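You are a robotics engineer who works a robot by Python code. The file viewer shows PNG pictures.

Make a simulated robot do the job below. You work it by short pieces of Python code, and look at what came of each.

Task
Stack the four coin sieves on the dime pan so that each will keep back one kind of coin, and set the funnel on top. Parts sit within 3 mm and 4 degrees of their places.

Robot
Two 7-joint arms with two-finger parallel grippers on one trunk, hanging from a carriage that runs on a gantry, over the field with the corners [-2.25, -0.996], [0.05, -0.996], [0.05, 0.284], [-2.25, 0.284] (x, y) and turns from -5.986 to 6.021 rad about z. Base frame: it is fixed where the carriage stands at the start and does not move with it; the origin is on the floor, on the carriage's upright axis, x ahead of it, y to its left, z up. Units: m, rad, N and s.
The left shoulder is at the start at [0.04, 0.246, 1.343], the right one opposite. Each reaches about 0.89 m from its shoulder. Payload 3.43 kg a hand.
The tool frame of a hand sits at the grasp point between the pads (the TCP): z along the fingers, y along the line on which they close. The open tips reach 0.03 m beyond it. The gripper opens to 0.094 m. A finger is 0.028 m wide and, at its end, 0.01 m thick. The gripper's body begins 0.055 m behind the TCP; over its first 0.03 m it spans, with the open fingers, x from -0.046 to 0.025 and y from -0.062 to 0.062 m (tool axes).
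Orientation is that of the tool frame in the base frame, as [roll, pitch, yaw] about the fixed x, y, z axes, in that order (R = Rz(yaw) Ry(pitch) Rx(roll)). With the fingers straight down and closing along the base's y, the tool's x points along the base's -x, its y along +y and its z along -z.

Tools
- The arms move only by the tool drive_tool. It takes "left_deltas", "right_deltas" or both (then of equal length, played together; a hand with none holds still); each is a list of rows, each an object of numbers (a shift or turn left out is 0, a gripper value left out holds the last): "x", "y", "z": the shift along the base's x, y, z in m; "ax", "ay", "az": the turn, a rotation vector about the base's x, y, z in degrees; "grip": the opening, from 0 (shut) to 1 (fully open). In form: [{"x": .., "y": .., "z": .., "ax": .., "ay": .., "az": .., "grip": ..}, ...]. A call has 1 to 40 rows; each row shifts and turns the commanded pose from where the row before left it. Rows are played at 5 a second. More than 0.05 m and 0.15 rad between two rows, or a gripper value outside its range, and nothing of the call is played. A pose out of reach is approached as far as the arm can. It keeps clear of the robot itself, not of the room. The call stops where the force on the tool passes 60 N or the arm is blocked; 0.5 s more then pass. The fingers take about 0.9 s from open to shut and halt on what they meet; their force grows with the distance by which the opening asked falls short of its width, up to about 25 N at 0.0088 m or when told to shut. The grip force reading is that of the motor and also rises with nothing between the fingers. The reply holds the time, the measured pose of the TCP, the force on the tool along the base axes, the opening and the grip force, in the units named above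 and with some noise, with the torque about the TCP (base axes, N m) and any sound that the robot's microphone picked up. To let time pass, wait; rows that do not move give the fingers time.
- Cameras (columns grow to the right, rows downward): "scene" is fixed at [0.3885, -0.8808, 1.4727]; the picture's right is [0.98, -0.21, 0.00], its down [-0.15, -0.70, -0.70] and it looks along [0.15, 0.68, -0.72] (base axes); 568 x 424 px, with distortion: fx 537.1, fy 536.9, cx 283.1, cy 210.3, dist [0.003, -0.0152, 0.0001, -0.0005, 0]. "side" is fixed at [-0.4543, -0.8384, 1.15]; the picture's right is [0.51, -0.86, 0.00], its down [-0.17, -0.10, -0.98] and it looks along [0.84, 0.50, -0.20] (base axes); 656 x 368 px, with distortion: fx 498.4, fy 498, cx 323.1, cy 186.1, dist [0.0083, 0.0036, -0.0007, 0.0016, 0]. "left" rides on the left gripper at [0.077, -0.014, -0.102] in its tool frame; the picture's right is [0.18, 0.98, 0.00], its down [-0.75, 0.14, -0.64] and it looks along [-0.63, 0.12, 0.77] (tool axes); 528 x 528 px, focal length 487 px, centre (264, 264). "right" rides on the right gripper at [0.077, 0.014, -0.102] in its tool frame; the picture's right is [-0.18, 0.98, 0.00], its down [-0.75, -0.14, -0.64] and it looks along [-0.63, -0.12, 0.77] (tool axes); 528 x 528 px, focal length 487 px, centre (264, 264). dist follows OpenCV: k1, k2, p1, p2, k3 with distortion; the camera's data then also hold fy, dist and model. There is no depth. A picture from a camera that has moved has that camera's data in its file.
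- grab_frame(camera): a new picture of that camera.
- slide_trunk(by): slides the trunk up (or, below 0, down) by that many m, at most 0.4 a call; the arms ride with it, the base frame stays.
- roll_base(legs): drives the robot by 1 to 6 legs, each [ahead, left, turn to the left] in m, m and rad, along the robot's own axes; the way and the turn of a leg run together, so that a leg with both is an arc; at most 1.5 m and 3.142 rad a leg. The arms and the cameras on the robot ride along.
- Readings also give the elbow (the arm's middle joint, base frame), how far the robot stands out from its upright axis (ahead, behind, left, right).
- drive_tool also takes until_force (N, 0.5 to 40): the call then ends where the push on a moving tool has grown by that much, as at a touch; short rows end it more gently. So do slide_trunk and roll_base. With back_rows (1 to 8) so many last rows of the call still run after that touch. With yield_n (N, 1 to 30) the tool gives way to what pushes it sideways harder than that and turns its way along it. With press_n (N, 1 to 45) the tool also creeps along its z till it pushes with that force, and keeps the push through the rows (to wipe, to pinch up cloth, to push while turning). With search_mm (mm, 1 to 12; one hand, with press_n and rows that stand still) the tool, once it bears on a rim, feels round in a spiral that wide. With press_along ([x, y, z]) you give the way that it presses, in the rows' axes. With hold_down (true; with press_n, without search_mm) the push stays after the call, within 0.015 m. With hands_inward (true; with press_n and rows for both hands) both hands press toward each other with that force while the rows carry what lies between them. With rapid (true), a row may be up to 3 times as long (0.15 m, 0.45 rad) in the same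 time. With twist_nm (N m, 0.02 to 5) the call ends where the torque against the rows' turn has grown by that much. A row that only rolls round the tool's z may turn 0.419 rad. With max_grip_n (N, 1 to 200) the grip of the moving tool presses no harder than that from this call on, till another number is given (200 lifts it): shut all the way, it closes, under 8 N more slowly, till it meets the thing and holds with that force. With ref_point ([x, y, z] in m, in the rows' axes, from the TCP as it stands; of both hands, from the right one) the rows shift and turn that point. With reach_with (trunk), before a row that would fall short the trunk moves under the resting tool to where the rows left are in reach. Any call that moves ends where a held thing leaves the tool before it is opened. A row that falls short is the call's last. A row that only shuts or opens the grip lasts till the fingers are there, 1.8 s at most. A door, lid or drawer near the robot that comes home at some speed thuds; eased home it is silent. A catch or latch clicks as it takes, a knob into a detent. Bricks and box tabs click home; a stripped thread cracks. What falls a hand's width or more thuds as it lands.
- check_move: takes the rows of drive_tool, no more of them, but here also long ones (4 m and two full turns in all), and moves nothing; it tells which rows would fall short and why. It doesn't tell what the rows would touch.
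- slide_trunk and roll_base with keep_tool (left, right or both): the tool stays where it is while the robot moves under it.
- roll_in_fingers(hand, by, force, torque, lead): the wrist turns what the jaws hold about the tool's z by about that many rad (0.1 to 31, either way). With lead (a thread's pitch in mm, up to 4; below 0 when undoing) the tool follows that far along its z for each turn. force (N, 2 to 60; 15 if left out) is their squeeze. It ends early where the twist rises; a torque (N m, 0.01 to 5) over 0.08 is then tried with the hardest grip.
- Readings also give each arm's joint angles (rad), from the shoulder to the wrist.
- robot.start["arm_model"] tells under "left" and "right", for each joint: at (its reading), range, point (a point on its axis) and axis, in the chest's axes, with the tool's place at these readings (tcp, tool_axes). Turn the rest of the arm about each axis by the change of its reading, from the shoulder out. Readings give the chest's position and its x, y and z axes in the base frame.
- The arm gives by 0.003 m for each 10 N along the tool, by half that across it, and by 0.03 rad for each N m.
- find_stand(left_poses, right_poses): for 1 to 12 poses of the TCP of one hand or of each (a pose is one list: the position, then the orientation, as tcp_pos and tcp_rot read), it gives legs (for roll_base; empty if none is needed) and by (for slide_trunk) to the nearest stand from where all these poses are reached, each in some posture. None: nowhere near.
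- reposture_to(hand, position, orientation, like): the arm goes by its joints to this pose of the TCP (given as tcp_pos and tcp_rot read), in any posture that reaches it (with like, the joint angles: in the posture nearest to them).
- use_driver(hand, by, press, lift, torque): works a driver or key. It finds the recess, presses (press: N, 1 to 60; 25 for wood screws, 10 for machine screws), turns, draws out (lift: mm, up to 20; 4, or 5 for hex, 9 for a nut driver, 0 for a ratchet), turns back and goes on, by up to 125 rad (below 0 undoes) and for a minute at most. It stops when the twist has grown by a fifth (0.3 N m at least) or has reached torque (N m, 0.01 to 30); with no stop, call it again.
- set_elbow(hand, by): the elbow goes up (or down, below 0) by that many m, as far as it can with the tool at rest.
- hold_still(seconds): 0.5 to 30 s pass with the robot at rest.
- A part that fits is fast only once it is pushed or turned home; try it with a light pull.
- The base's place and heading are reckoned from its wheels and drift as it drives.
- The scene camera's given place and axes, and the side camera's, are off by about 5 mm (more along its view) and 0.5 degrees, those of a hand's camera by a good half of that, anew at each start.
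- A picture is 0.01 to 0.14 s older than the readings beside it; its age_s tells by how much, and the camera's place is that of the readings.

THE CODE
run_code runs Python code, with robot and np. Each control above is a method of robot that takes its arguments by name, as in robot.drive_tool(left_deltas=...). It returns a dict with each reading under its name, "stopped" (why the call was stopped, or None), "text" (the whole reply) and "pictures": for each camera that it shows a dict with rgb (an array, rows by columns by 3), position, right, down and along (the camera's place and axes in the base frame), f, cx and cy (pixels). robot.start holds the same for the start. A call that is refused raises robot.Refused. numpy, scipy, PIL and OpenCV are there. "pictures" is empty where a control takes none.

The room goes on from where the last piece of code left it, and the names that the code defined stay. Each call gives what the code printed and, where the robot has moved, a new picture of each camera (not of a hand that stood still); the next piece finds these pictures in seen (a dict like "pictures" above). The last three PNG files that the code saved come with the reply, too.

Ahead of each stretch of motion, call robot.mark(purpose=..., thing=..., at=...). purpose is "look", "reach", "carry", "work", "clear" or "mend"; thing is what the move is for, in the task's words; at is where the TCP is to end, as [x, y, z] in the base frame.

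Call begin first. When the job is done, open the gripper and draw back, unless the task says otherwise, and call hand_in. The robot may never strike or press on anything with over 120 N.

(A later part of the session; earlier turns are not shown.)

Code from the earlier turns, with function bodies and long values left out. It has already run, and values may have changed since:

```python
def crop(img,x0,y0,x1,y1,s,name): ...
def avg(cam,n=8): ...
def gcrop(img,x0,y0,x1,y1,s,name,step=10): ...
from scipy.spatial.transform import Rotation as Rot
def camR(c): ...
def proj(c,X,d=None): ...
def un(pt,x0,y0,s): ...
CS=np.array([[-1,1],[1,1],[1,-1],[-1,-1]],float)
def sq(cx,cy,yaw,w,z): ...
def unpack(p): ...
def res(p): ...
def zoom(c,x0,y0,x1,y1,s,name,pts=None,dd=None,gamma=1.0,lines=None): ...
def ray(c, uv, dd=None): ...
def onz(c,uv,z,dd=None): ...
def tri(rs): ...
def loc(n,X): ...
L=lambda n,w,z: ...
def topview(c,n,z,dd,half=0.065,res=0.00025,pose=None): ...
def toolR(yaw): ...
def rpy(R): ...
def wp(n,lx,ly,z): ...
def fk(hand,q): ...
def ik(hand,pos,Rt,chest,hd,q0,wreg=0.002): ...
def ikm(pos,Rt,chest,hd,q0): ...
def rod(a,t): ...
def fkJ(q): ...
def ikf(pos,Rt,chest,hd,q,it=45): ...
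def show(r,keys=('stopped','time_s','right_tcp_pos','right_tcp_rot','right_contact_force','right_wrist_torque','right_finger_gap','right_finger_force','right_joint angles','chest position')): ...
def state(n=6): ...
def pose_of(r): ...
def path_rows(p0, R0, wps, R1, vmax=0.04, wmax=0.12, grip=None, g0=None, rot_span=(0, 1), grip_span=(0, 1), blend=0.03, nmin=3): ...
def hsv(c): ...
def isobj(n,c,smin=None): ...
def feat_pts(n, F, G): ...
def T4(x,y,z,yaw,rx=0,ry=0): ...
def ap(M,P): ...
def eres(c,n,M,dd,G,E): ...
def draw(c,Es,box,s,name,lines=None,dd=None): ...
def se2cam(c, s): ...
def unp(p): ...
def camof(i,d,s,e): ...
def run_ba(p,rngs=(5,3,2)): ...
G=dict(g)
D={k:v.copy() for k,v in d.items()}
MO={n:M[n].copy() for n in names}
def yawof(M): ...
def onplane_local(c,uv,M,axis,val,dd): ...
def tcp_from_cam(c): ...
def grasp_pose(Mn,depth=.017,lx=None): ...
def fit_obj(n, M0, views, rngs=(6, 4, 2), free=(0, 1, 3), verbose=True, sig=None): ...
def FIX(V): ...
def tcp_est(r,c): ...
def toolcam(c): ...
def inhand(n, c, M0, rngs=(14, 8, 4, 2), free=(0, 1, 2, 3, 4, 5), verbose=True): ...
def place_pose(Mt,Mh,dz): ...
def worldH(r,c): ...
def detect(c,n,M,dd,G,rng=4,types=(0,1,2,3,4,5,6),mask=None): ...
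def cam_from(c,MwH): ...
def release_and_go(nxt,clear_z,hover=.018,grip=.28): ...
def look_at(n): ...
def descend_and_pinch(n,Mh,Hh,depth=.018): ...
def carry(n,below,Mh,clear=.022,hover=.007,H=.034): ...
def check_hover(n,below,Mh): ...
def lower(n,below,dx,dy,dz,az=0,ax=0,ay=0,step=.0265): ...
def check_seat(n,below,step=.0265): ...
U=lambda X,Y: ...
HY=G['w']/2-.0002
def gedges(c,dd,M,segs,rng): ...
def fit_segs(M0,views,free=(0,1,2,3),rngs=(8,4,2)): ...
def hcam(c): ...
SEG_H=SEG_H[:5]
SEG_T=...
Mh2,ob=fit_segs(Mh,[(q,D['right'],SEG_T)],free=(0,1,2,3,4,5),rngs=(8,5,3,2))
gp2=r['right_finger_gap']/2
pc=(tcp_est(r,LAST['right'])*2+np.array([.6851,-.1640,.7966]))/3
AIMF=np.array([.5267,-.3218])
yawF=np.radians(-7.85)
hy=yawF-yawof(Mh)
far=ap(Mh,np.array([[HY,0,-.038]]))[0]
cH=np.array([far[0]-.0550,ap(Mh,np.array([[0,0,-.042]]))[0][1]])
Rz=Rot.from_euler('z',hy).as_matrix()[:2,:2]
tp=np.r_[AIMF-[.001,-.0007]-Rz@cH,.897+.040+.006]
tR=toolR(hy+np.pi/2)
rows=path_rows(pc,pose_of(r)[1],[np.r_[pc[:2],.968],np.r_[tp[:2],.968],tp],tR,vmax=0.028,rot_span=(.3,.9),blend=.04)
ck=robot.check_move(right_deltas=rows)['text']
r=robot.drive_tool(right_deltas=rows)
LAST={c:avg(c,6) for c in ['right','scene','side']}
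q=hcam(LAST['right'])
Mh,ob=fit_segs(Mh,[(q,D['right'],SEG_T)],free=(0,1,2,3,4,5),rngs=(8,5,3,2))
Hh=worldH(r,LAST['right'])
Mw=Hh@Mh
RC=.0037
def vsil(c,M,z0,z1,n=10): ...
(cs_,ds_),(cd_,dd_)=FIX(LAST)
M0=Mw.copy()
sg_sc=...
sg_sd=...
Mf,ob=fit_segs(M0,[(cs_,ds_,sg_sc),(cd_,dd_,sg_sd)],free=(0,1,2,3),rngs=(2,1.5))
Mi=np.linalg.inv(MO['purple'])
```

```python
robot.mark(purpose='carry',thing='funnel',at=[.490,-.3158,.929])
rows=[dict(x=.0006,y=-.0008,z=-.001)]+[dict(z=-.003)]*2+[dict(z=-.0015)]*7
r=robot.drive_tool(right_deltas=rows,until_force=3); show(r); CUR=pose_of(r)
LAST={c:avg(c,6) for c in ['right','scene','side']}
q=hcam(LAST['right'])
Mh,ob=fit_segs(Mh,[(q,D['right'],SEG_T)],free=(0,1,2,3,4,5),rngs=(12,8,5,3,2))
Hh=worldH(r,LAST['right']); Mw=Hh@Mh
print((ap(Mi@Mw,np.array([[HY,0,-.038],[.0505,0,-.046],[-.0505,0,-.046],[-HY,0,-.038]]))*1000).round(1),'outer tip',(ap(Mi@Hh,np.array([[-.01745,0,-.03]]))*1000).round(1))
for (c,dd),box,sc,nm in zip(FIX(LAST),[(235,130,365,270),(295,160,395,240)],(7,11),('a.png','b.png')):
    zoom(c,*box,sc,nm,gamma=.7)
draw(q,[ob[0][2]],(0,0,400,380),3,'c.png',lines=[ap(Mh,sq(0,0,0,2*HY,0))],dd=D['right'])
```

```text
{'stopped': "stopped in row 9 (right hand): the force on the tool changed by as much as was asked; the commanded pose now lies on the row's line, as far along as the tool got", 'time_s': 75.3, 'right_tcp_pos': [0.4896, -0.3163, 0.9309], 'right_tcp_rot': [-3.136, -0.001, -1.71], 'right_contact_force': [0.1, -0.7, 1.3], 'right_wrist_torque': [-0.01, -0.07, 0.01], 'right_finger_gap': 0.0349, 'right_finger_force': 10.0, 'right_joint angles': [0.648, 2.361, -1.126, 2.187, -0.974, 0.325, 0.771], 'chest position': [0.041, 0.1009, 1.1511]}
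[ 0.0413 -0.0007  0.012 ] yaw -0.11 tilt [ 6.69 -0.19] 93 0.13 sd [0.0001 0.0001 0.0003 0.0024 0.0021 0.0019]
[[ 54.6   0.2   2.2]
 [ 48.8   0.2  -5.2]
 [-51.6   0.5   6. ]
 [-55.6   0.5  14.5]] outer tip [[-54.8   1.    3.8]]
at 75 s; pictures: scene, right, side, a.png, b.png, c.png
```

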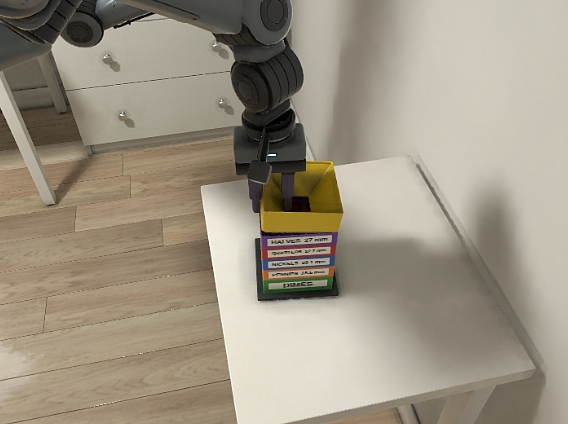

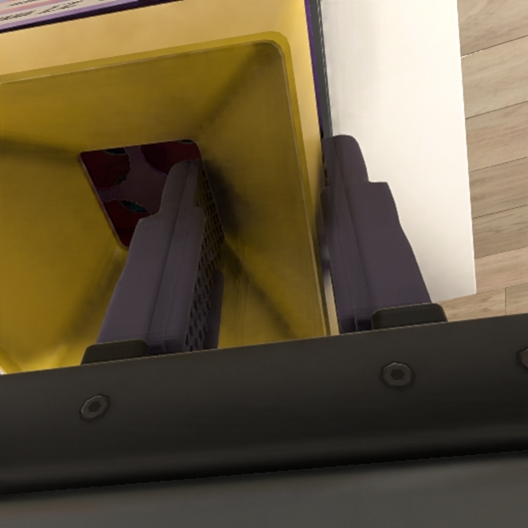

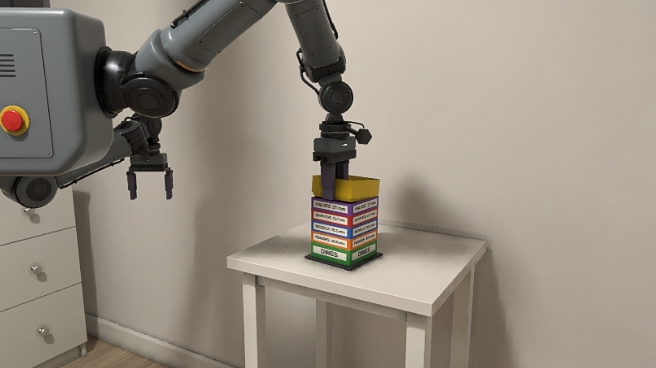

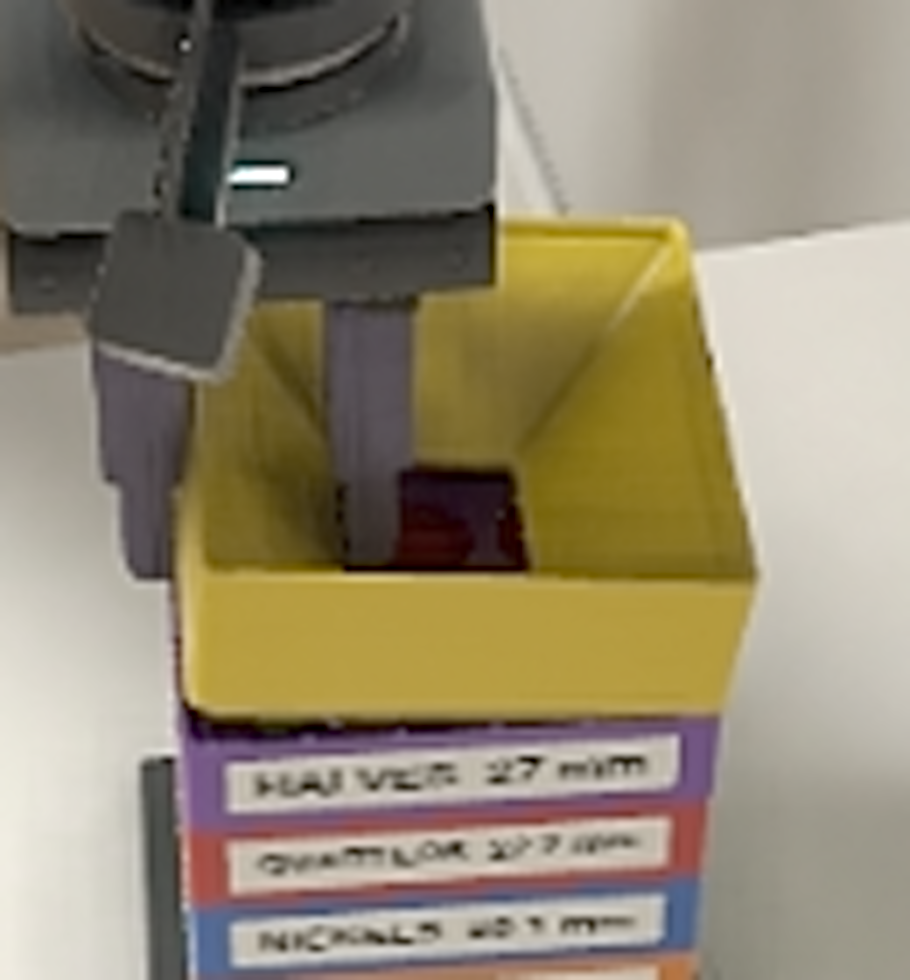

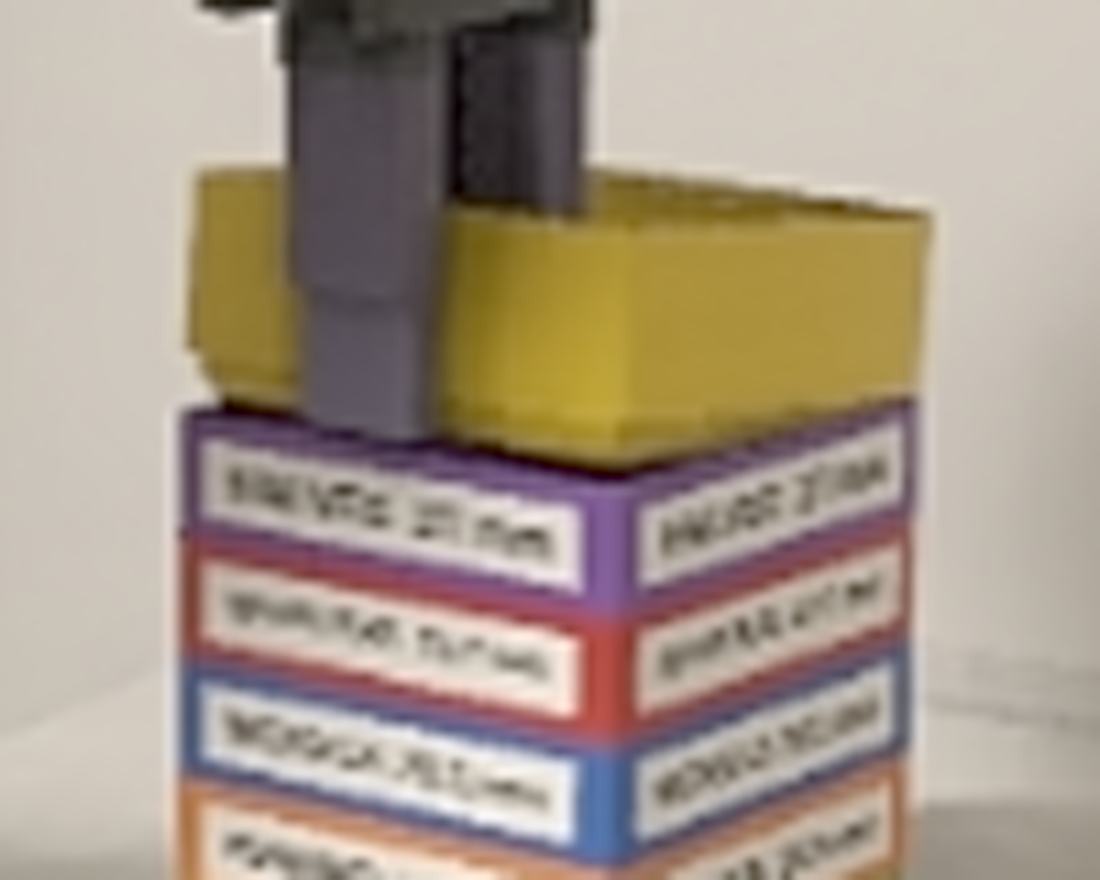

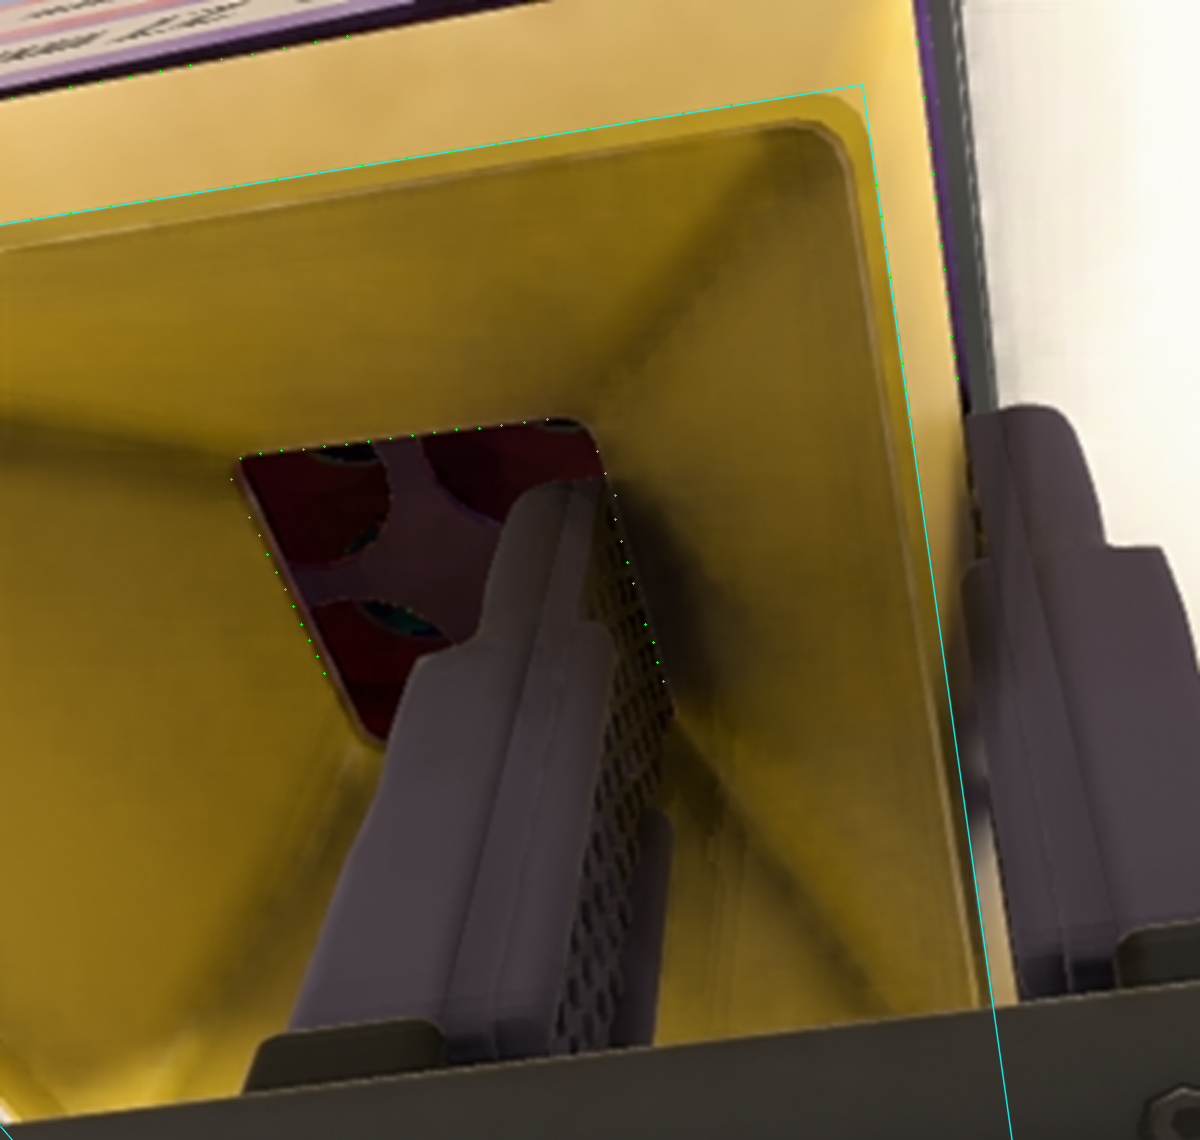

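```python
robot.mark(purpose='clear',thing='funnel',at=[.4896,-.3163,.931])
r=robot.drive_tool(right_deltas=[dict(grip=.41),dict(grip=.5)]); show(r); CUR=pose_of(r); print([l for l in r['text'].split('\n') if 'sound' in l or 'hear' in l])
LAST={c:avg(c,6) for c in ['right','scene','side']}
for (c,dd),box,sc,nm in zip(FIX(LAST),[(235,130,365,270),(295,160,395,240)],(7,11),('a.png','b.png')):
    zoom(c,*box,sc,nm,gamma=.7)
q=hcam(LAST['right']); Hh=worldH(r,LAST['right'])
M0=MO['purple'].copy(); M0[2,3]+=.038-.002
Mh,ob=fit_segs(np.linalg.inv(Hh)@M0,[(q,D['right'],SEG_H)],free=(0,1,2,3,4,5),rngs=(12,8,5,3,2))
print('in purple frame',(Mi@Hh@Mh)[:3,3].round(4))
draw(q,[ob[0][2]],(0,0,400,380),3,'c.png',lines=[ap(Mh,sq(0,0,0,2*HY,0))],dd=D['right'])
```

```text
{'stopped': None, 'time_s': 76.3, 'right_tcp_pos': [0.4891, -0.3162, 0.9308], 'right_tcp_rot': [-3.135, 0.003, -1.707], 'right_contact_force': [0.1, -0.6, -1.1], 'right_wrist_torque': [0.0, -0.01, -0.01], 'right_finger_gap': 0.0468, 'right_finger_force': 0.1, 'right_joint angles': [0.649, 2.363, -1.127, 2.189, -0.972, 0.323, 0.771], 'chest position': [0.041, 0.101, 1.1511]}
[]
[ 0.0372 -0.0007  0.0058] yaw 0.02 tilt [ 1.77 -0.28] 85 0.19 sd [0.0001 0.0001 0.0004 0.0023 0.0022 0.0049]
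in purple frame [0.0001 0.0005 0.0404]
at 76 s; pictures: scene, right, side, a.png, b.png, c.png
```

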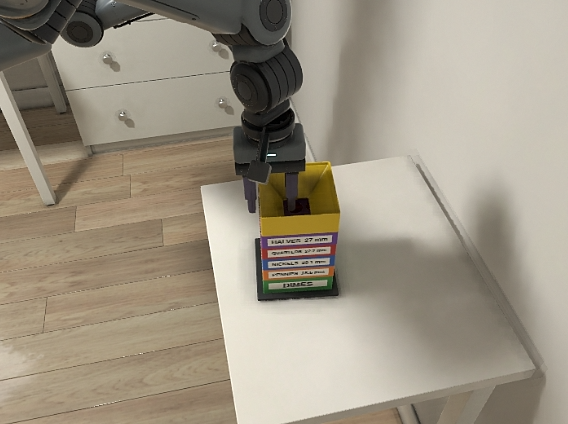

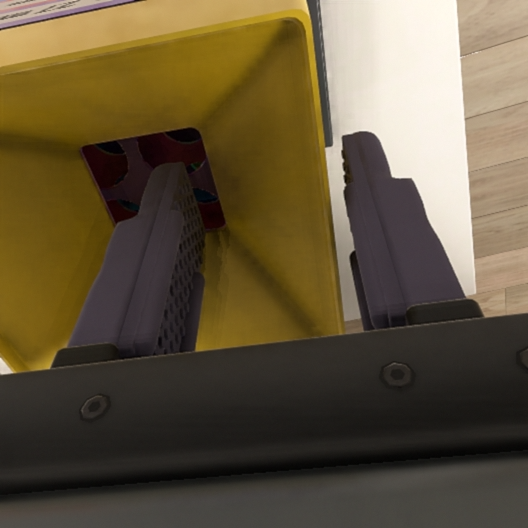

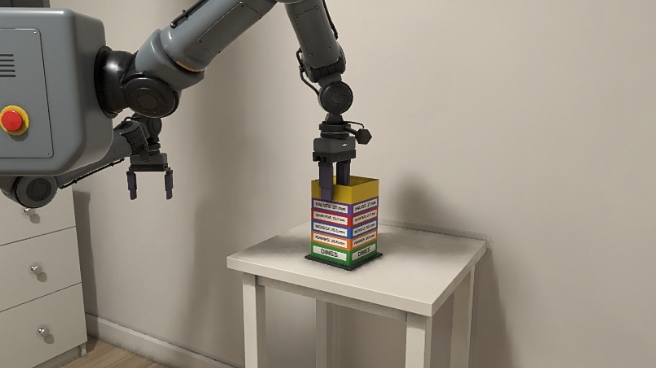

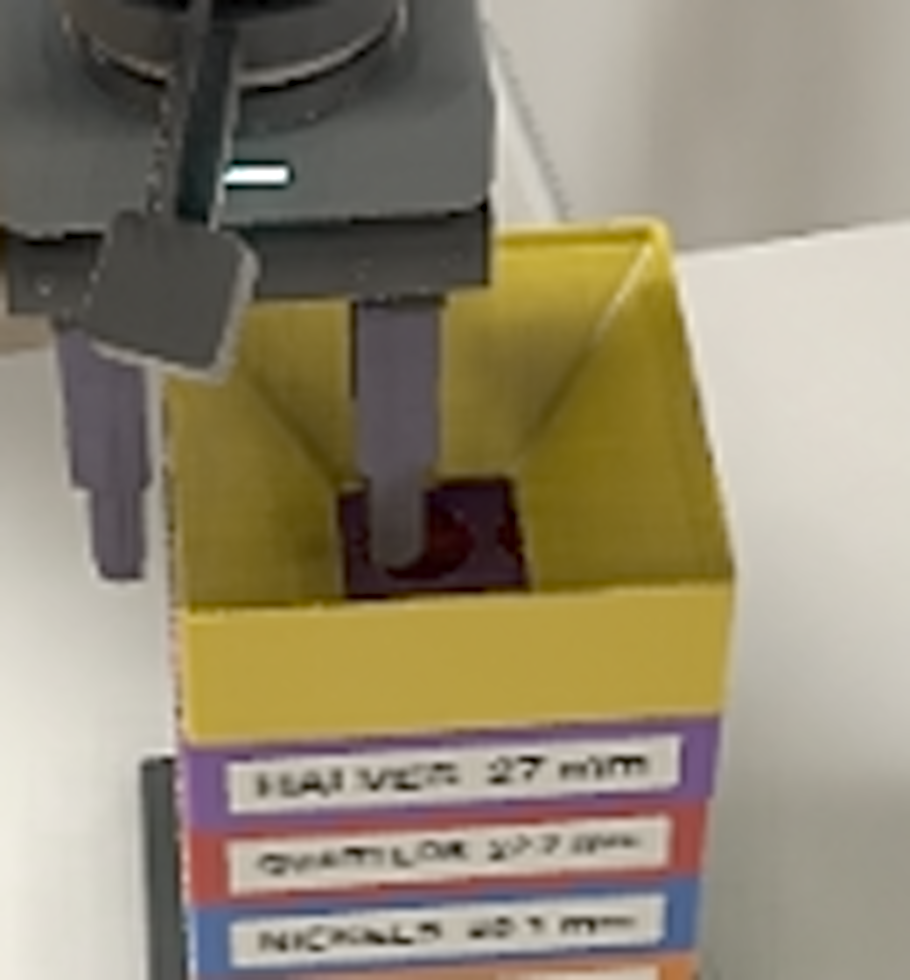

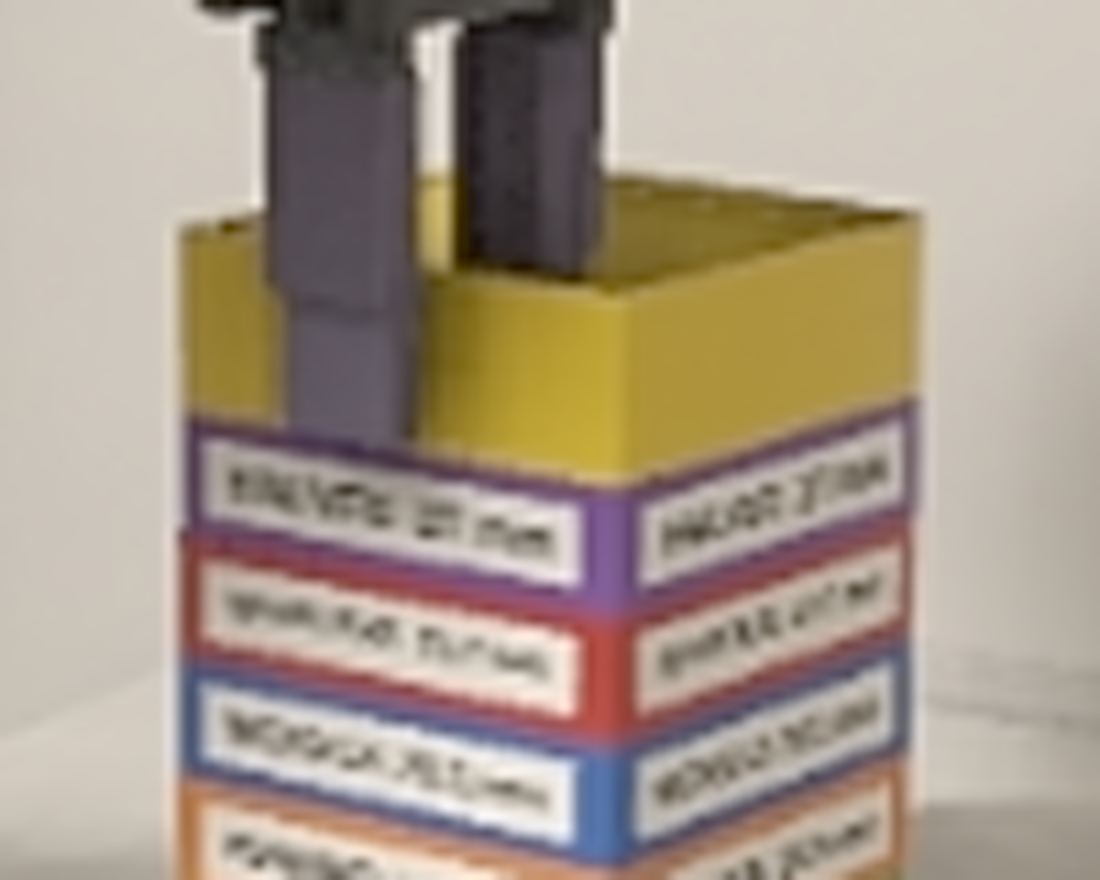

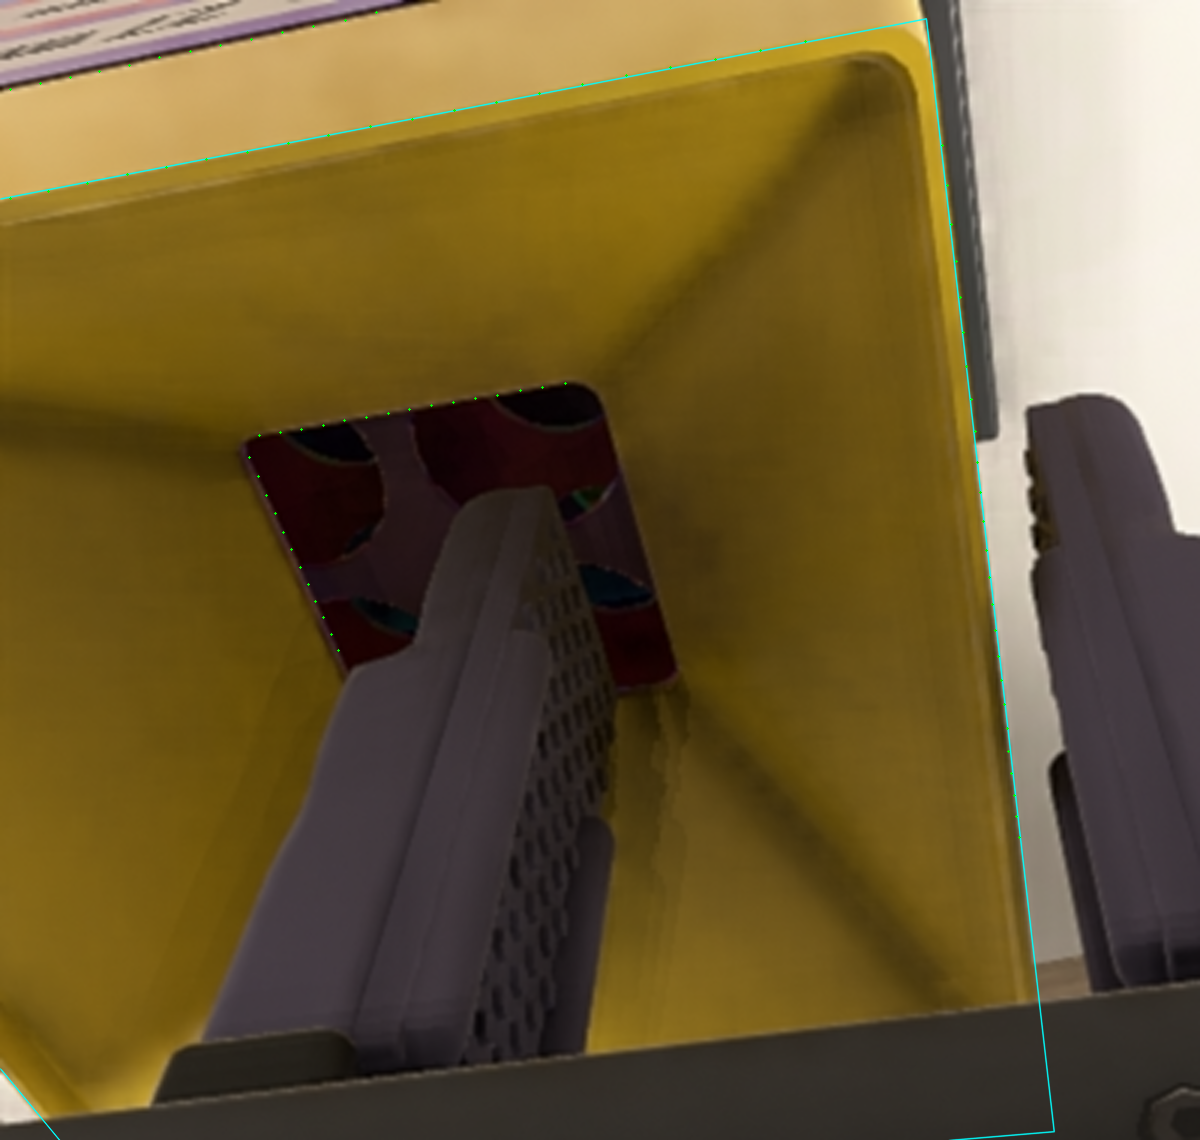

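```python
pc=tcp_est(r,LAST['right'])
for end in ([.53,-.20,1.02],[.56,-.21,1.02],[.49,-.42,1.03]):
    rows=path_rows(pc,pose_of(r)[1],[pc+[0,0,.085],np.array(end)],pose_of(r)[1],vmax=0.034,blend=.025,grip=1.0,g0=.5,grip_span=(.35,.9))
    ck=robot.check_move(right_deltas=rows)['text']; print(end,len(rows),ck)
    if ck.startswith('every row'): break
assert ck.startswith('every row')
robot.mark(purpose='clear',thing='funnel',at=end)
r=robot.drive_tool(right_deltas=rows); show(r)
LAST={c:avg(c,8) for c in ['scene','side']}
FIN={}
for n,z_ in (('green',.7926),('orange',.819),('blue',.845),('red',.871),('purple',.897),('yellow',.935)):
    M0=T4(.5268,-.3215,z_,np.radians(-7.9))
    FIN[n],_=fit_obj(n,M0,FIX(LAST),free=(0,1,2,3),rngs=(2,2),verbose=False)
    print(n,'offset from pan mm',((FIN[n][:3,3]-MO['green'][:3,3])*1000).round(1),'deg',np.degrees(yawof(FIN[n])-yawof(MO['green'])).round(2))
My,_=fit_obj('yellow',FIN['yellow'],FIX(LAST),free=(0,1,2,3,4,5),rngs=(2,2))
zoom(LAST['scene'],235,140,365,310,6,'a.png'); zoom(LAST['side'],290,160,400,280,8,'b.png',gamma=.8)
```

```text
[0.53, -0.2, 1.02] 9 every row is in reach
{'stopped': None, 'time_s': 78.5, 'right_tcp_pos': [0.5271, -0.199, 1.0195], 'right_tcp_rot': [3.139, -0.006, -1.709], 'right_contact_force': [-0.7, 0.4, -0.1], 'right_wrist_torque': [0.0, 0.05, -0.02], 'right_finger_gap': 0.094, 'right_finger_force': 0.1, 'right_joint angles': [0.478, 2.288, -0.524, 2.239, -1.208, 0.52, 1.107], 'chest position': [0.0409, 0.1009, 1.1506]}
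green offset from pan mm [-0.4 -0.2  0.5] deg 0.11
orange offset from pan mm [ 0.1 -0.8 26.2] deg 0.09
blue offset from pan mm [-0.5 -0.3 49.1] deg 0.89
red offset from pan mm [-0.5 -1.2 78.5] deg 0.42
purple offset from pan mm [  0.3  -2.  107.8] deg -0.1
yellow offset from pan mm [  0.5  -1.7 142.1] deg 0.46
yellow [ 0.5275 -0.3225  0.9345] yaw -7.6 tilt [-0.14 -0.12] [(68, 0.18), (32, 0.11)] sd [0.0003 0.001  0.0006 0.0085 0.0131 0.0085]
at 78 s; pictures: scene, right, side, a.png, b.png
```

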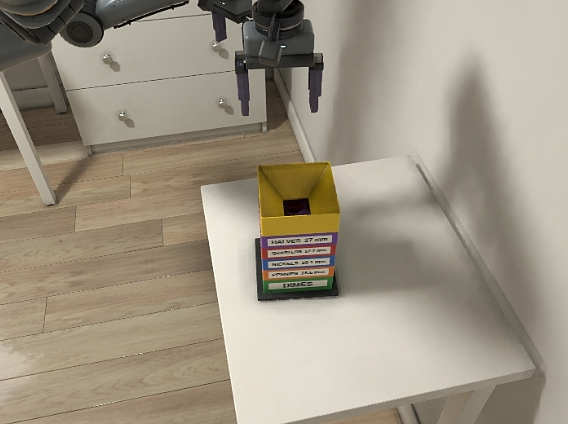

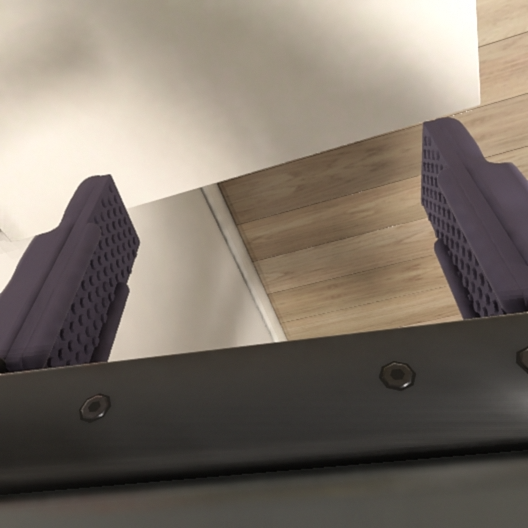

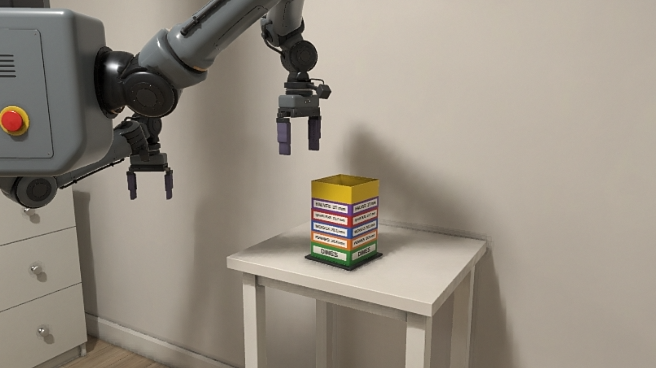

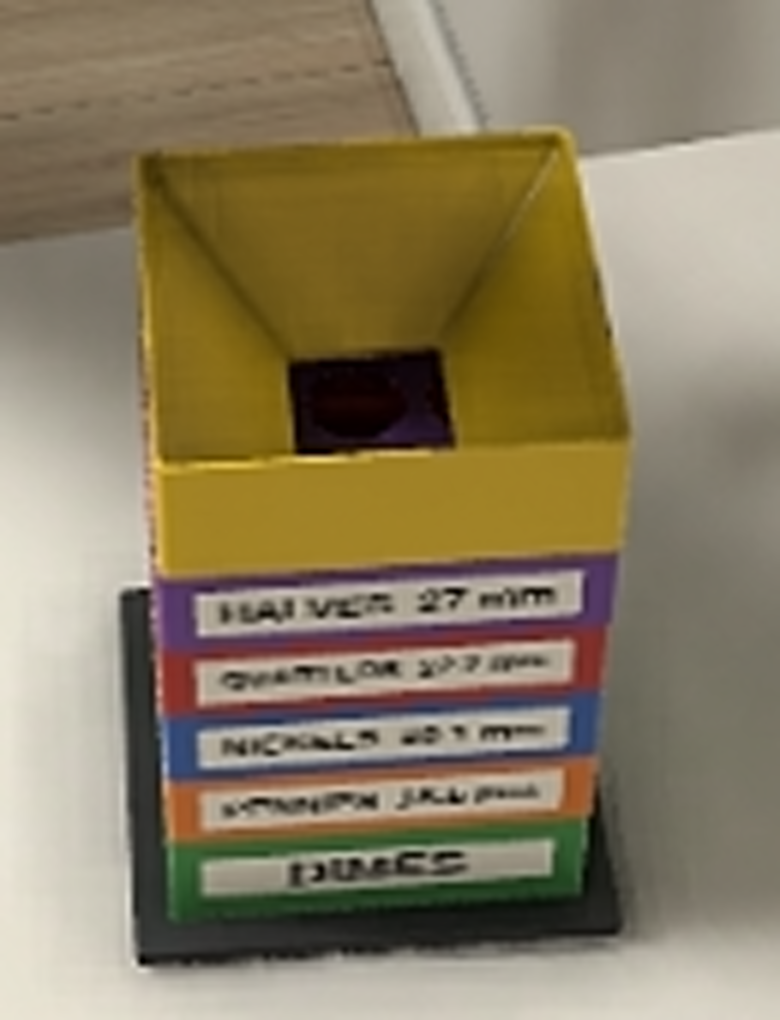

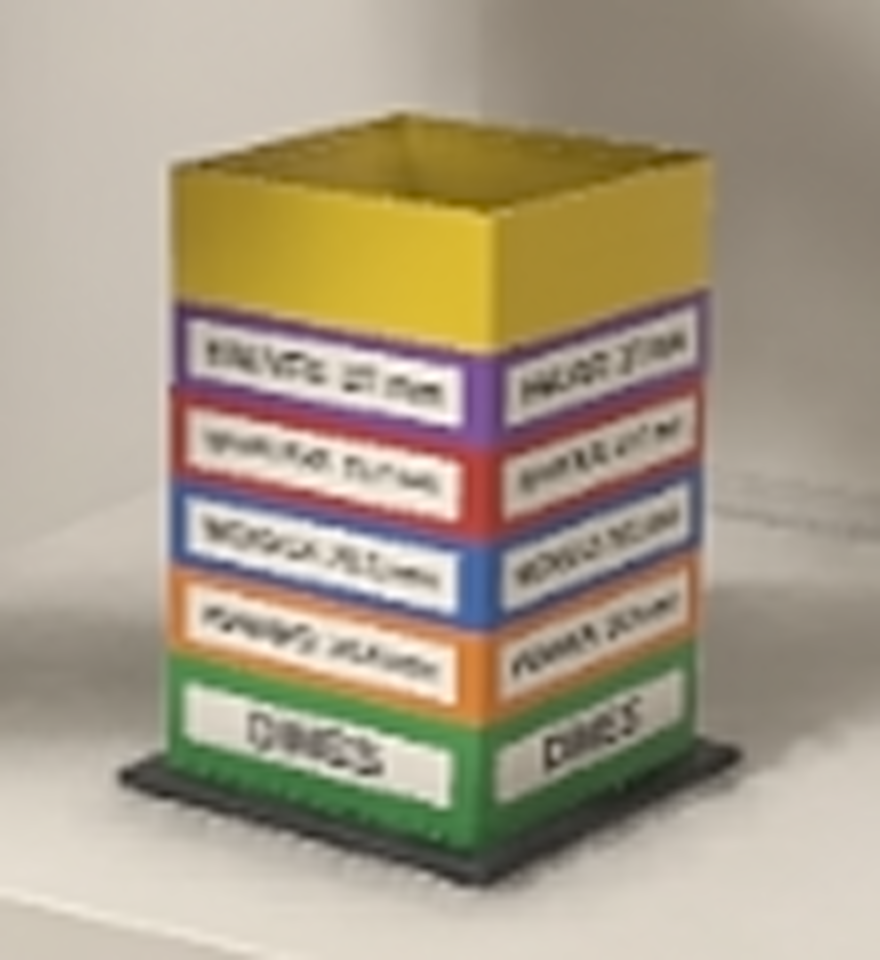

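Request:
hand_in()

```text
Handed in.
```

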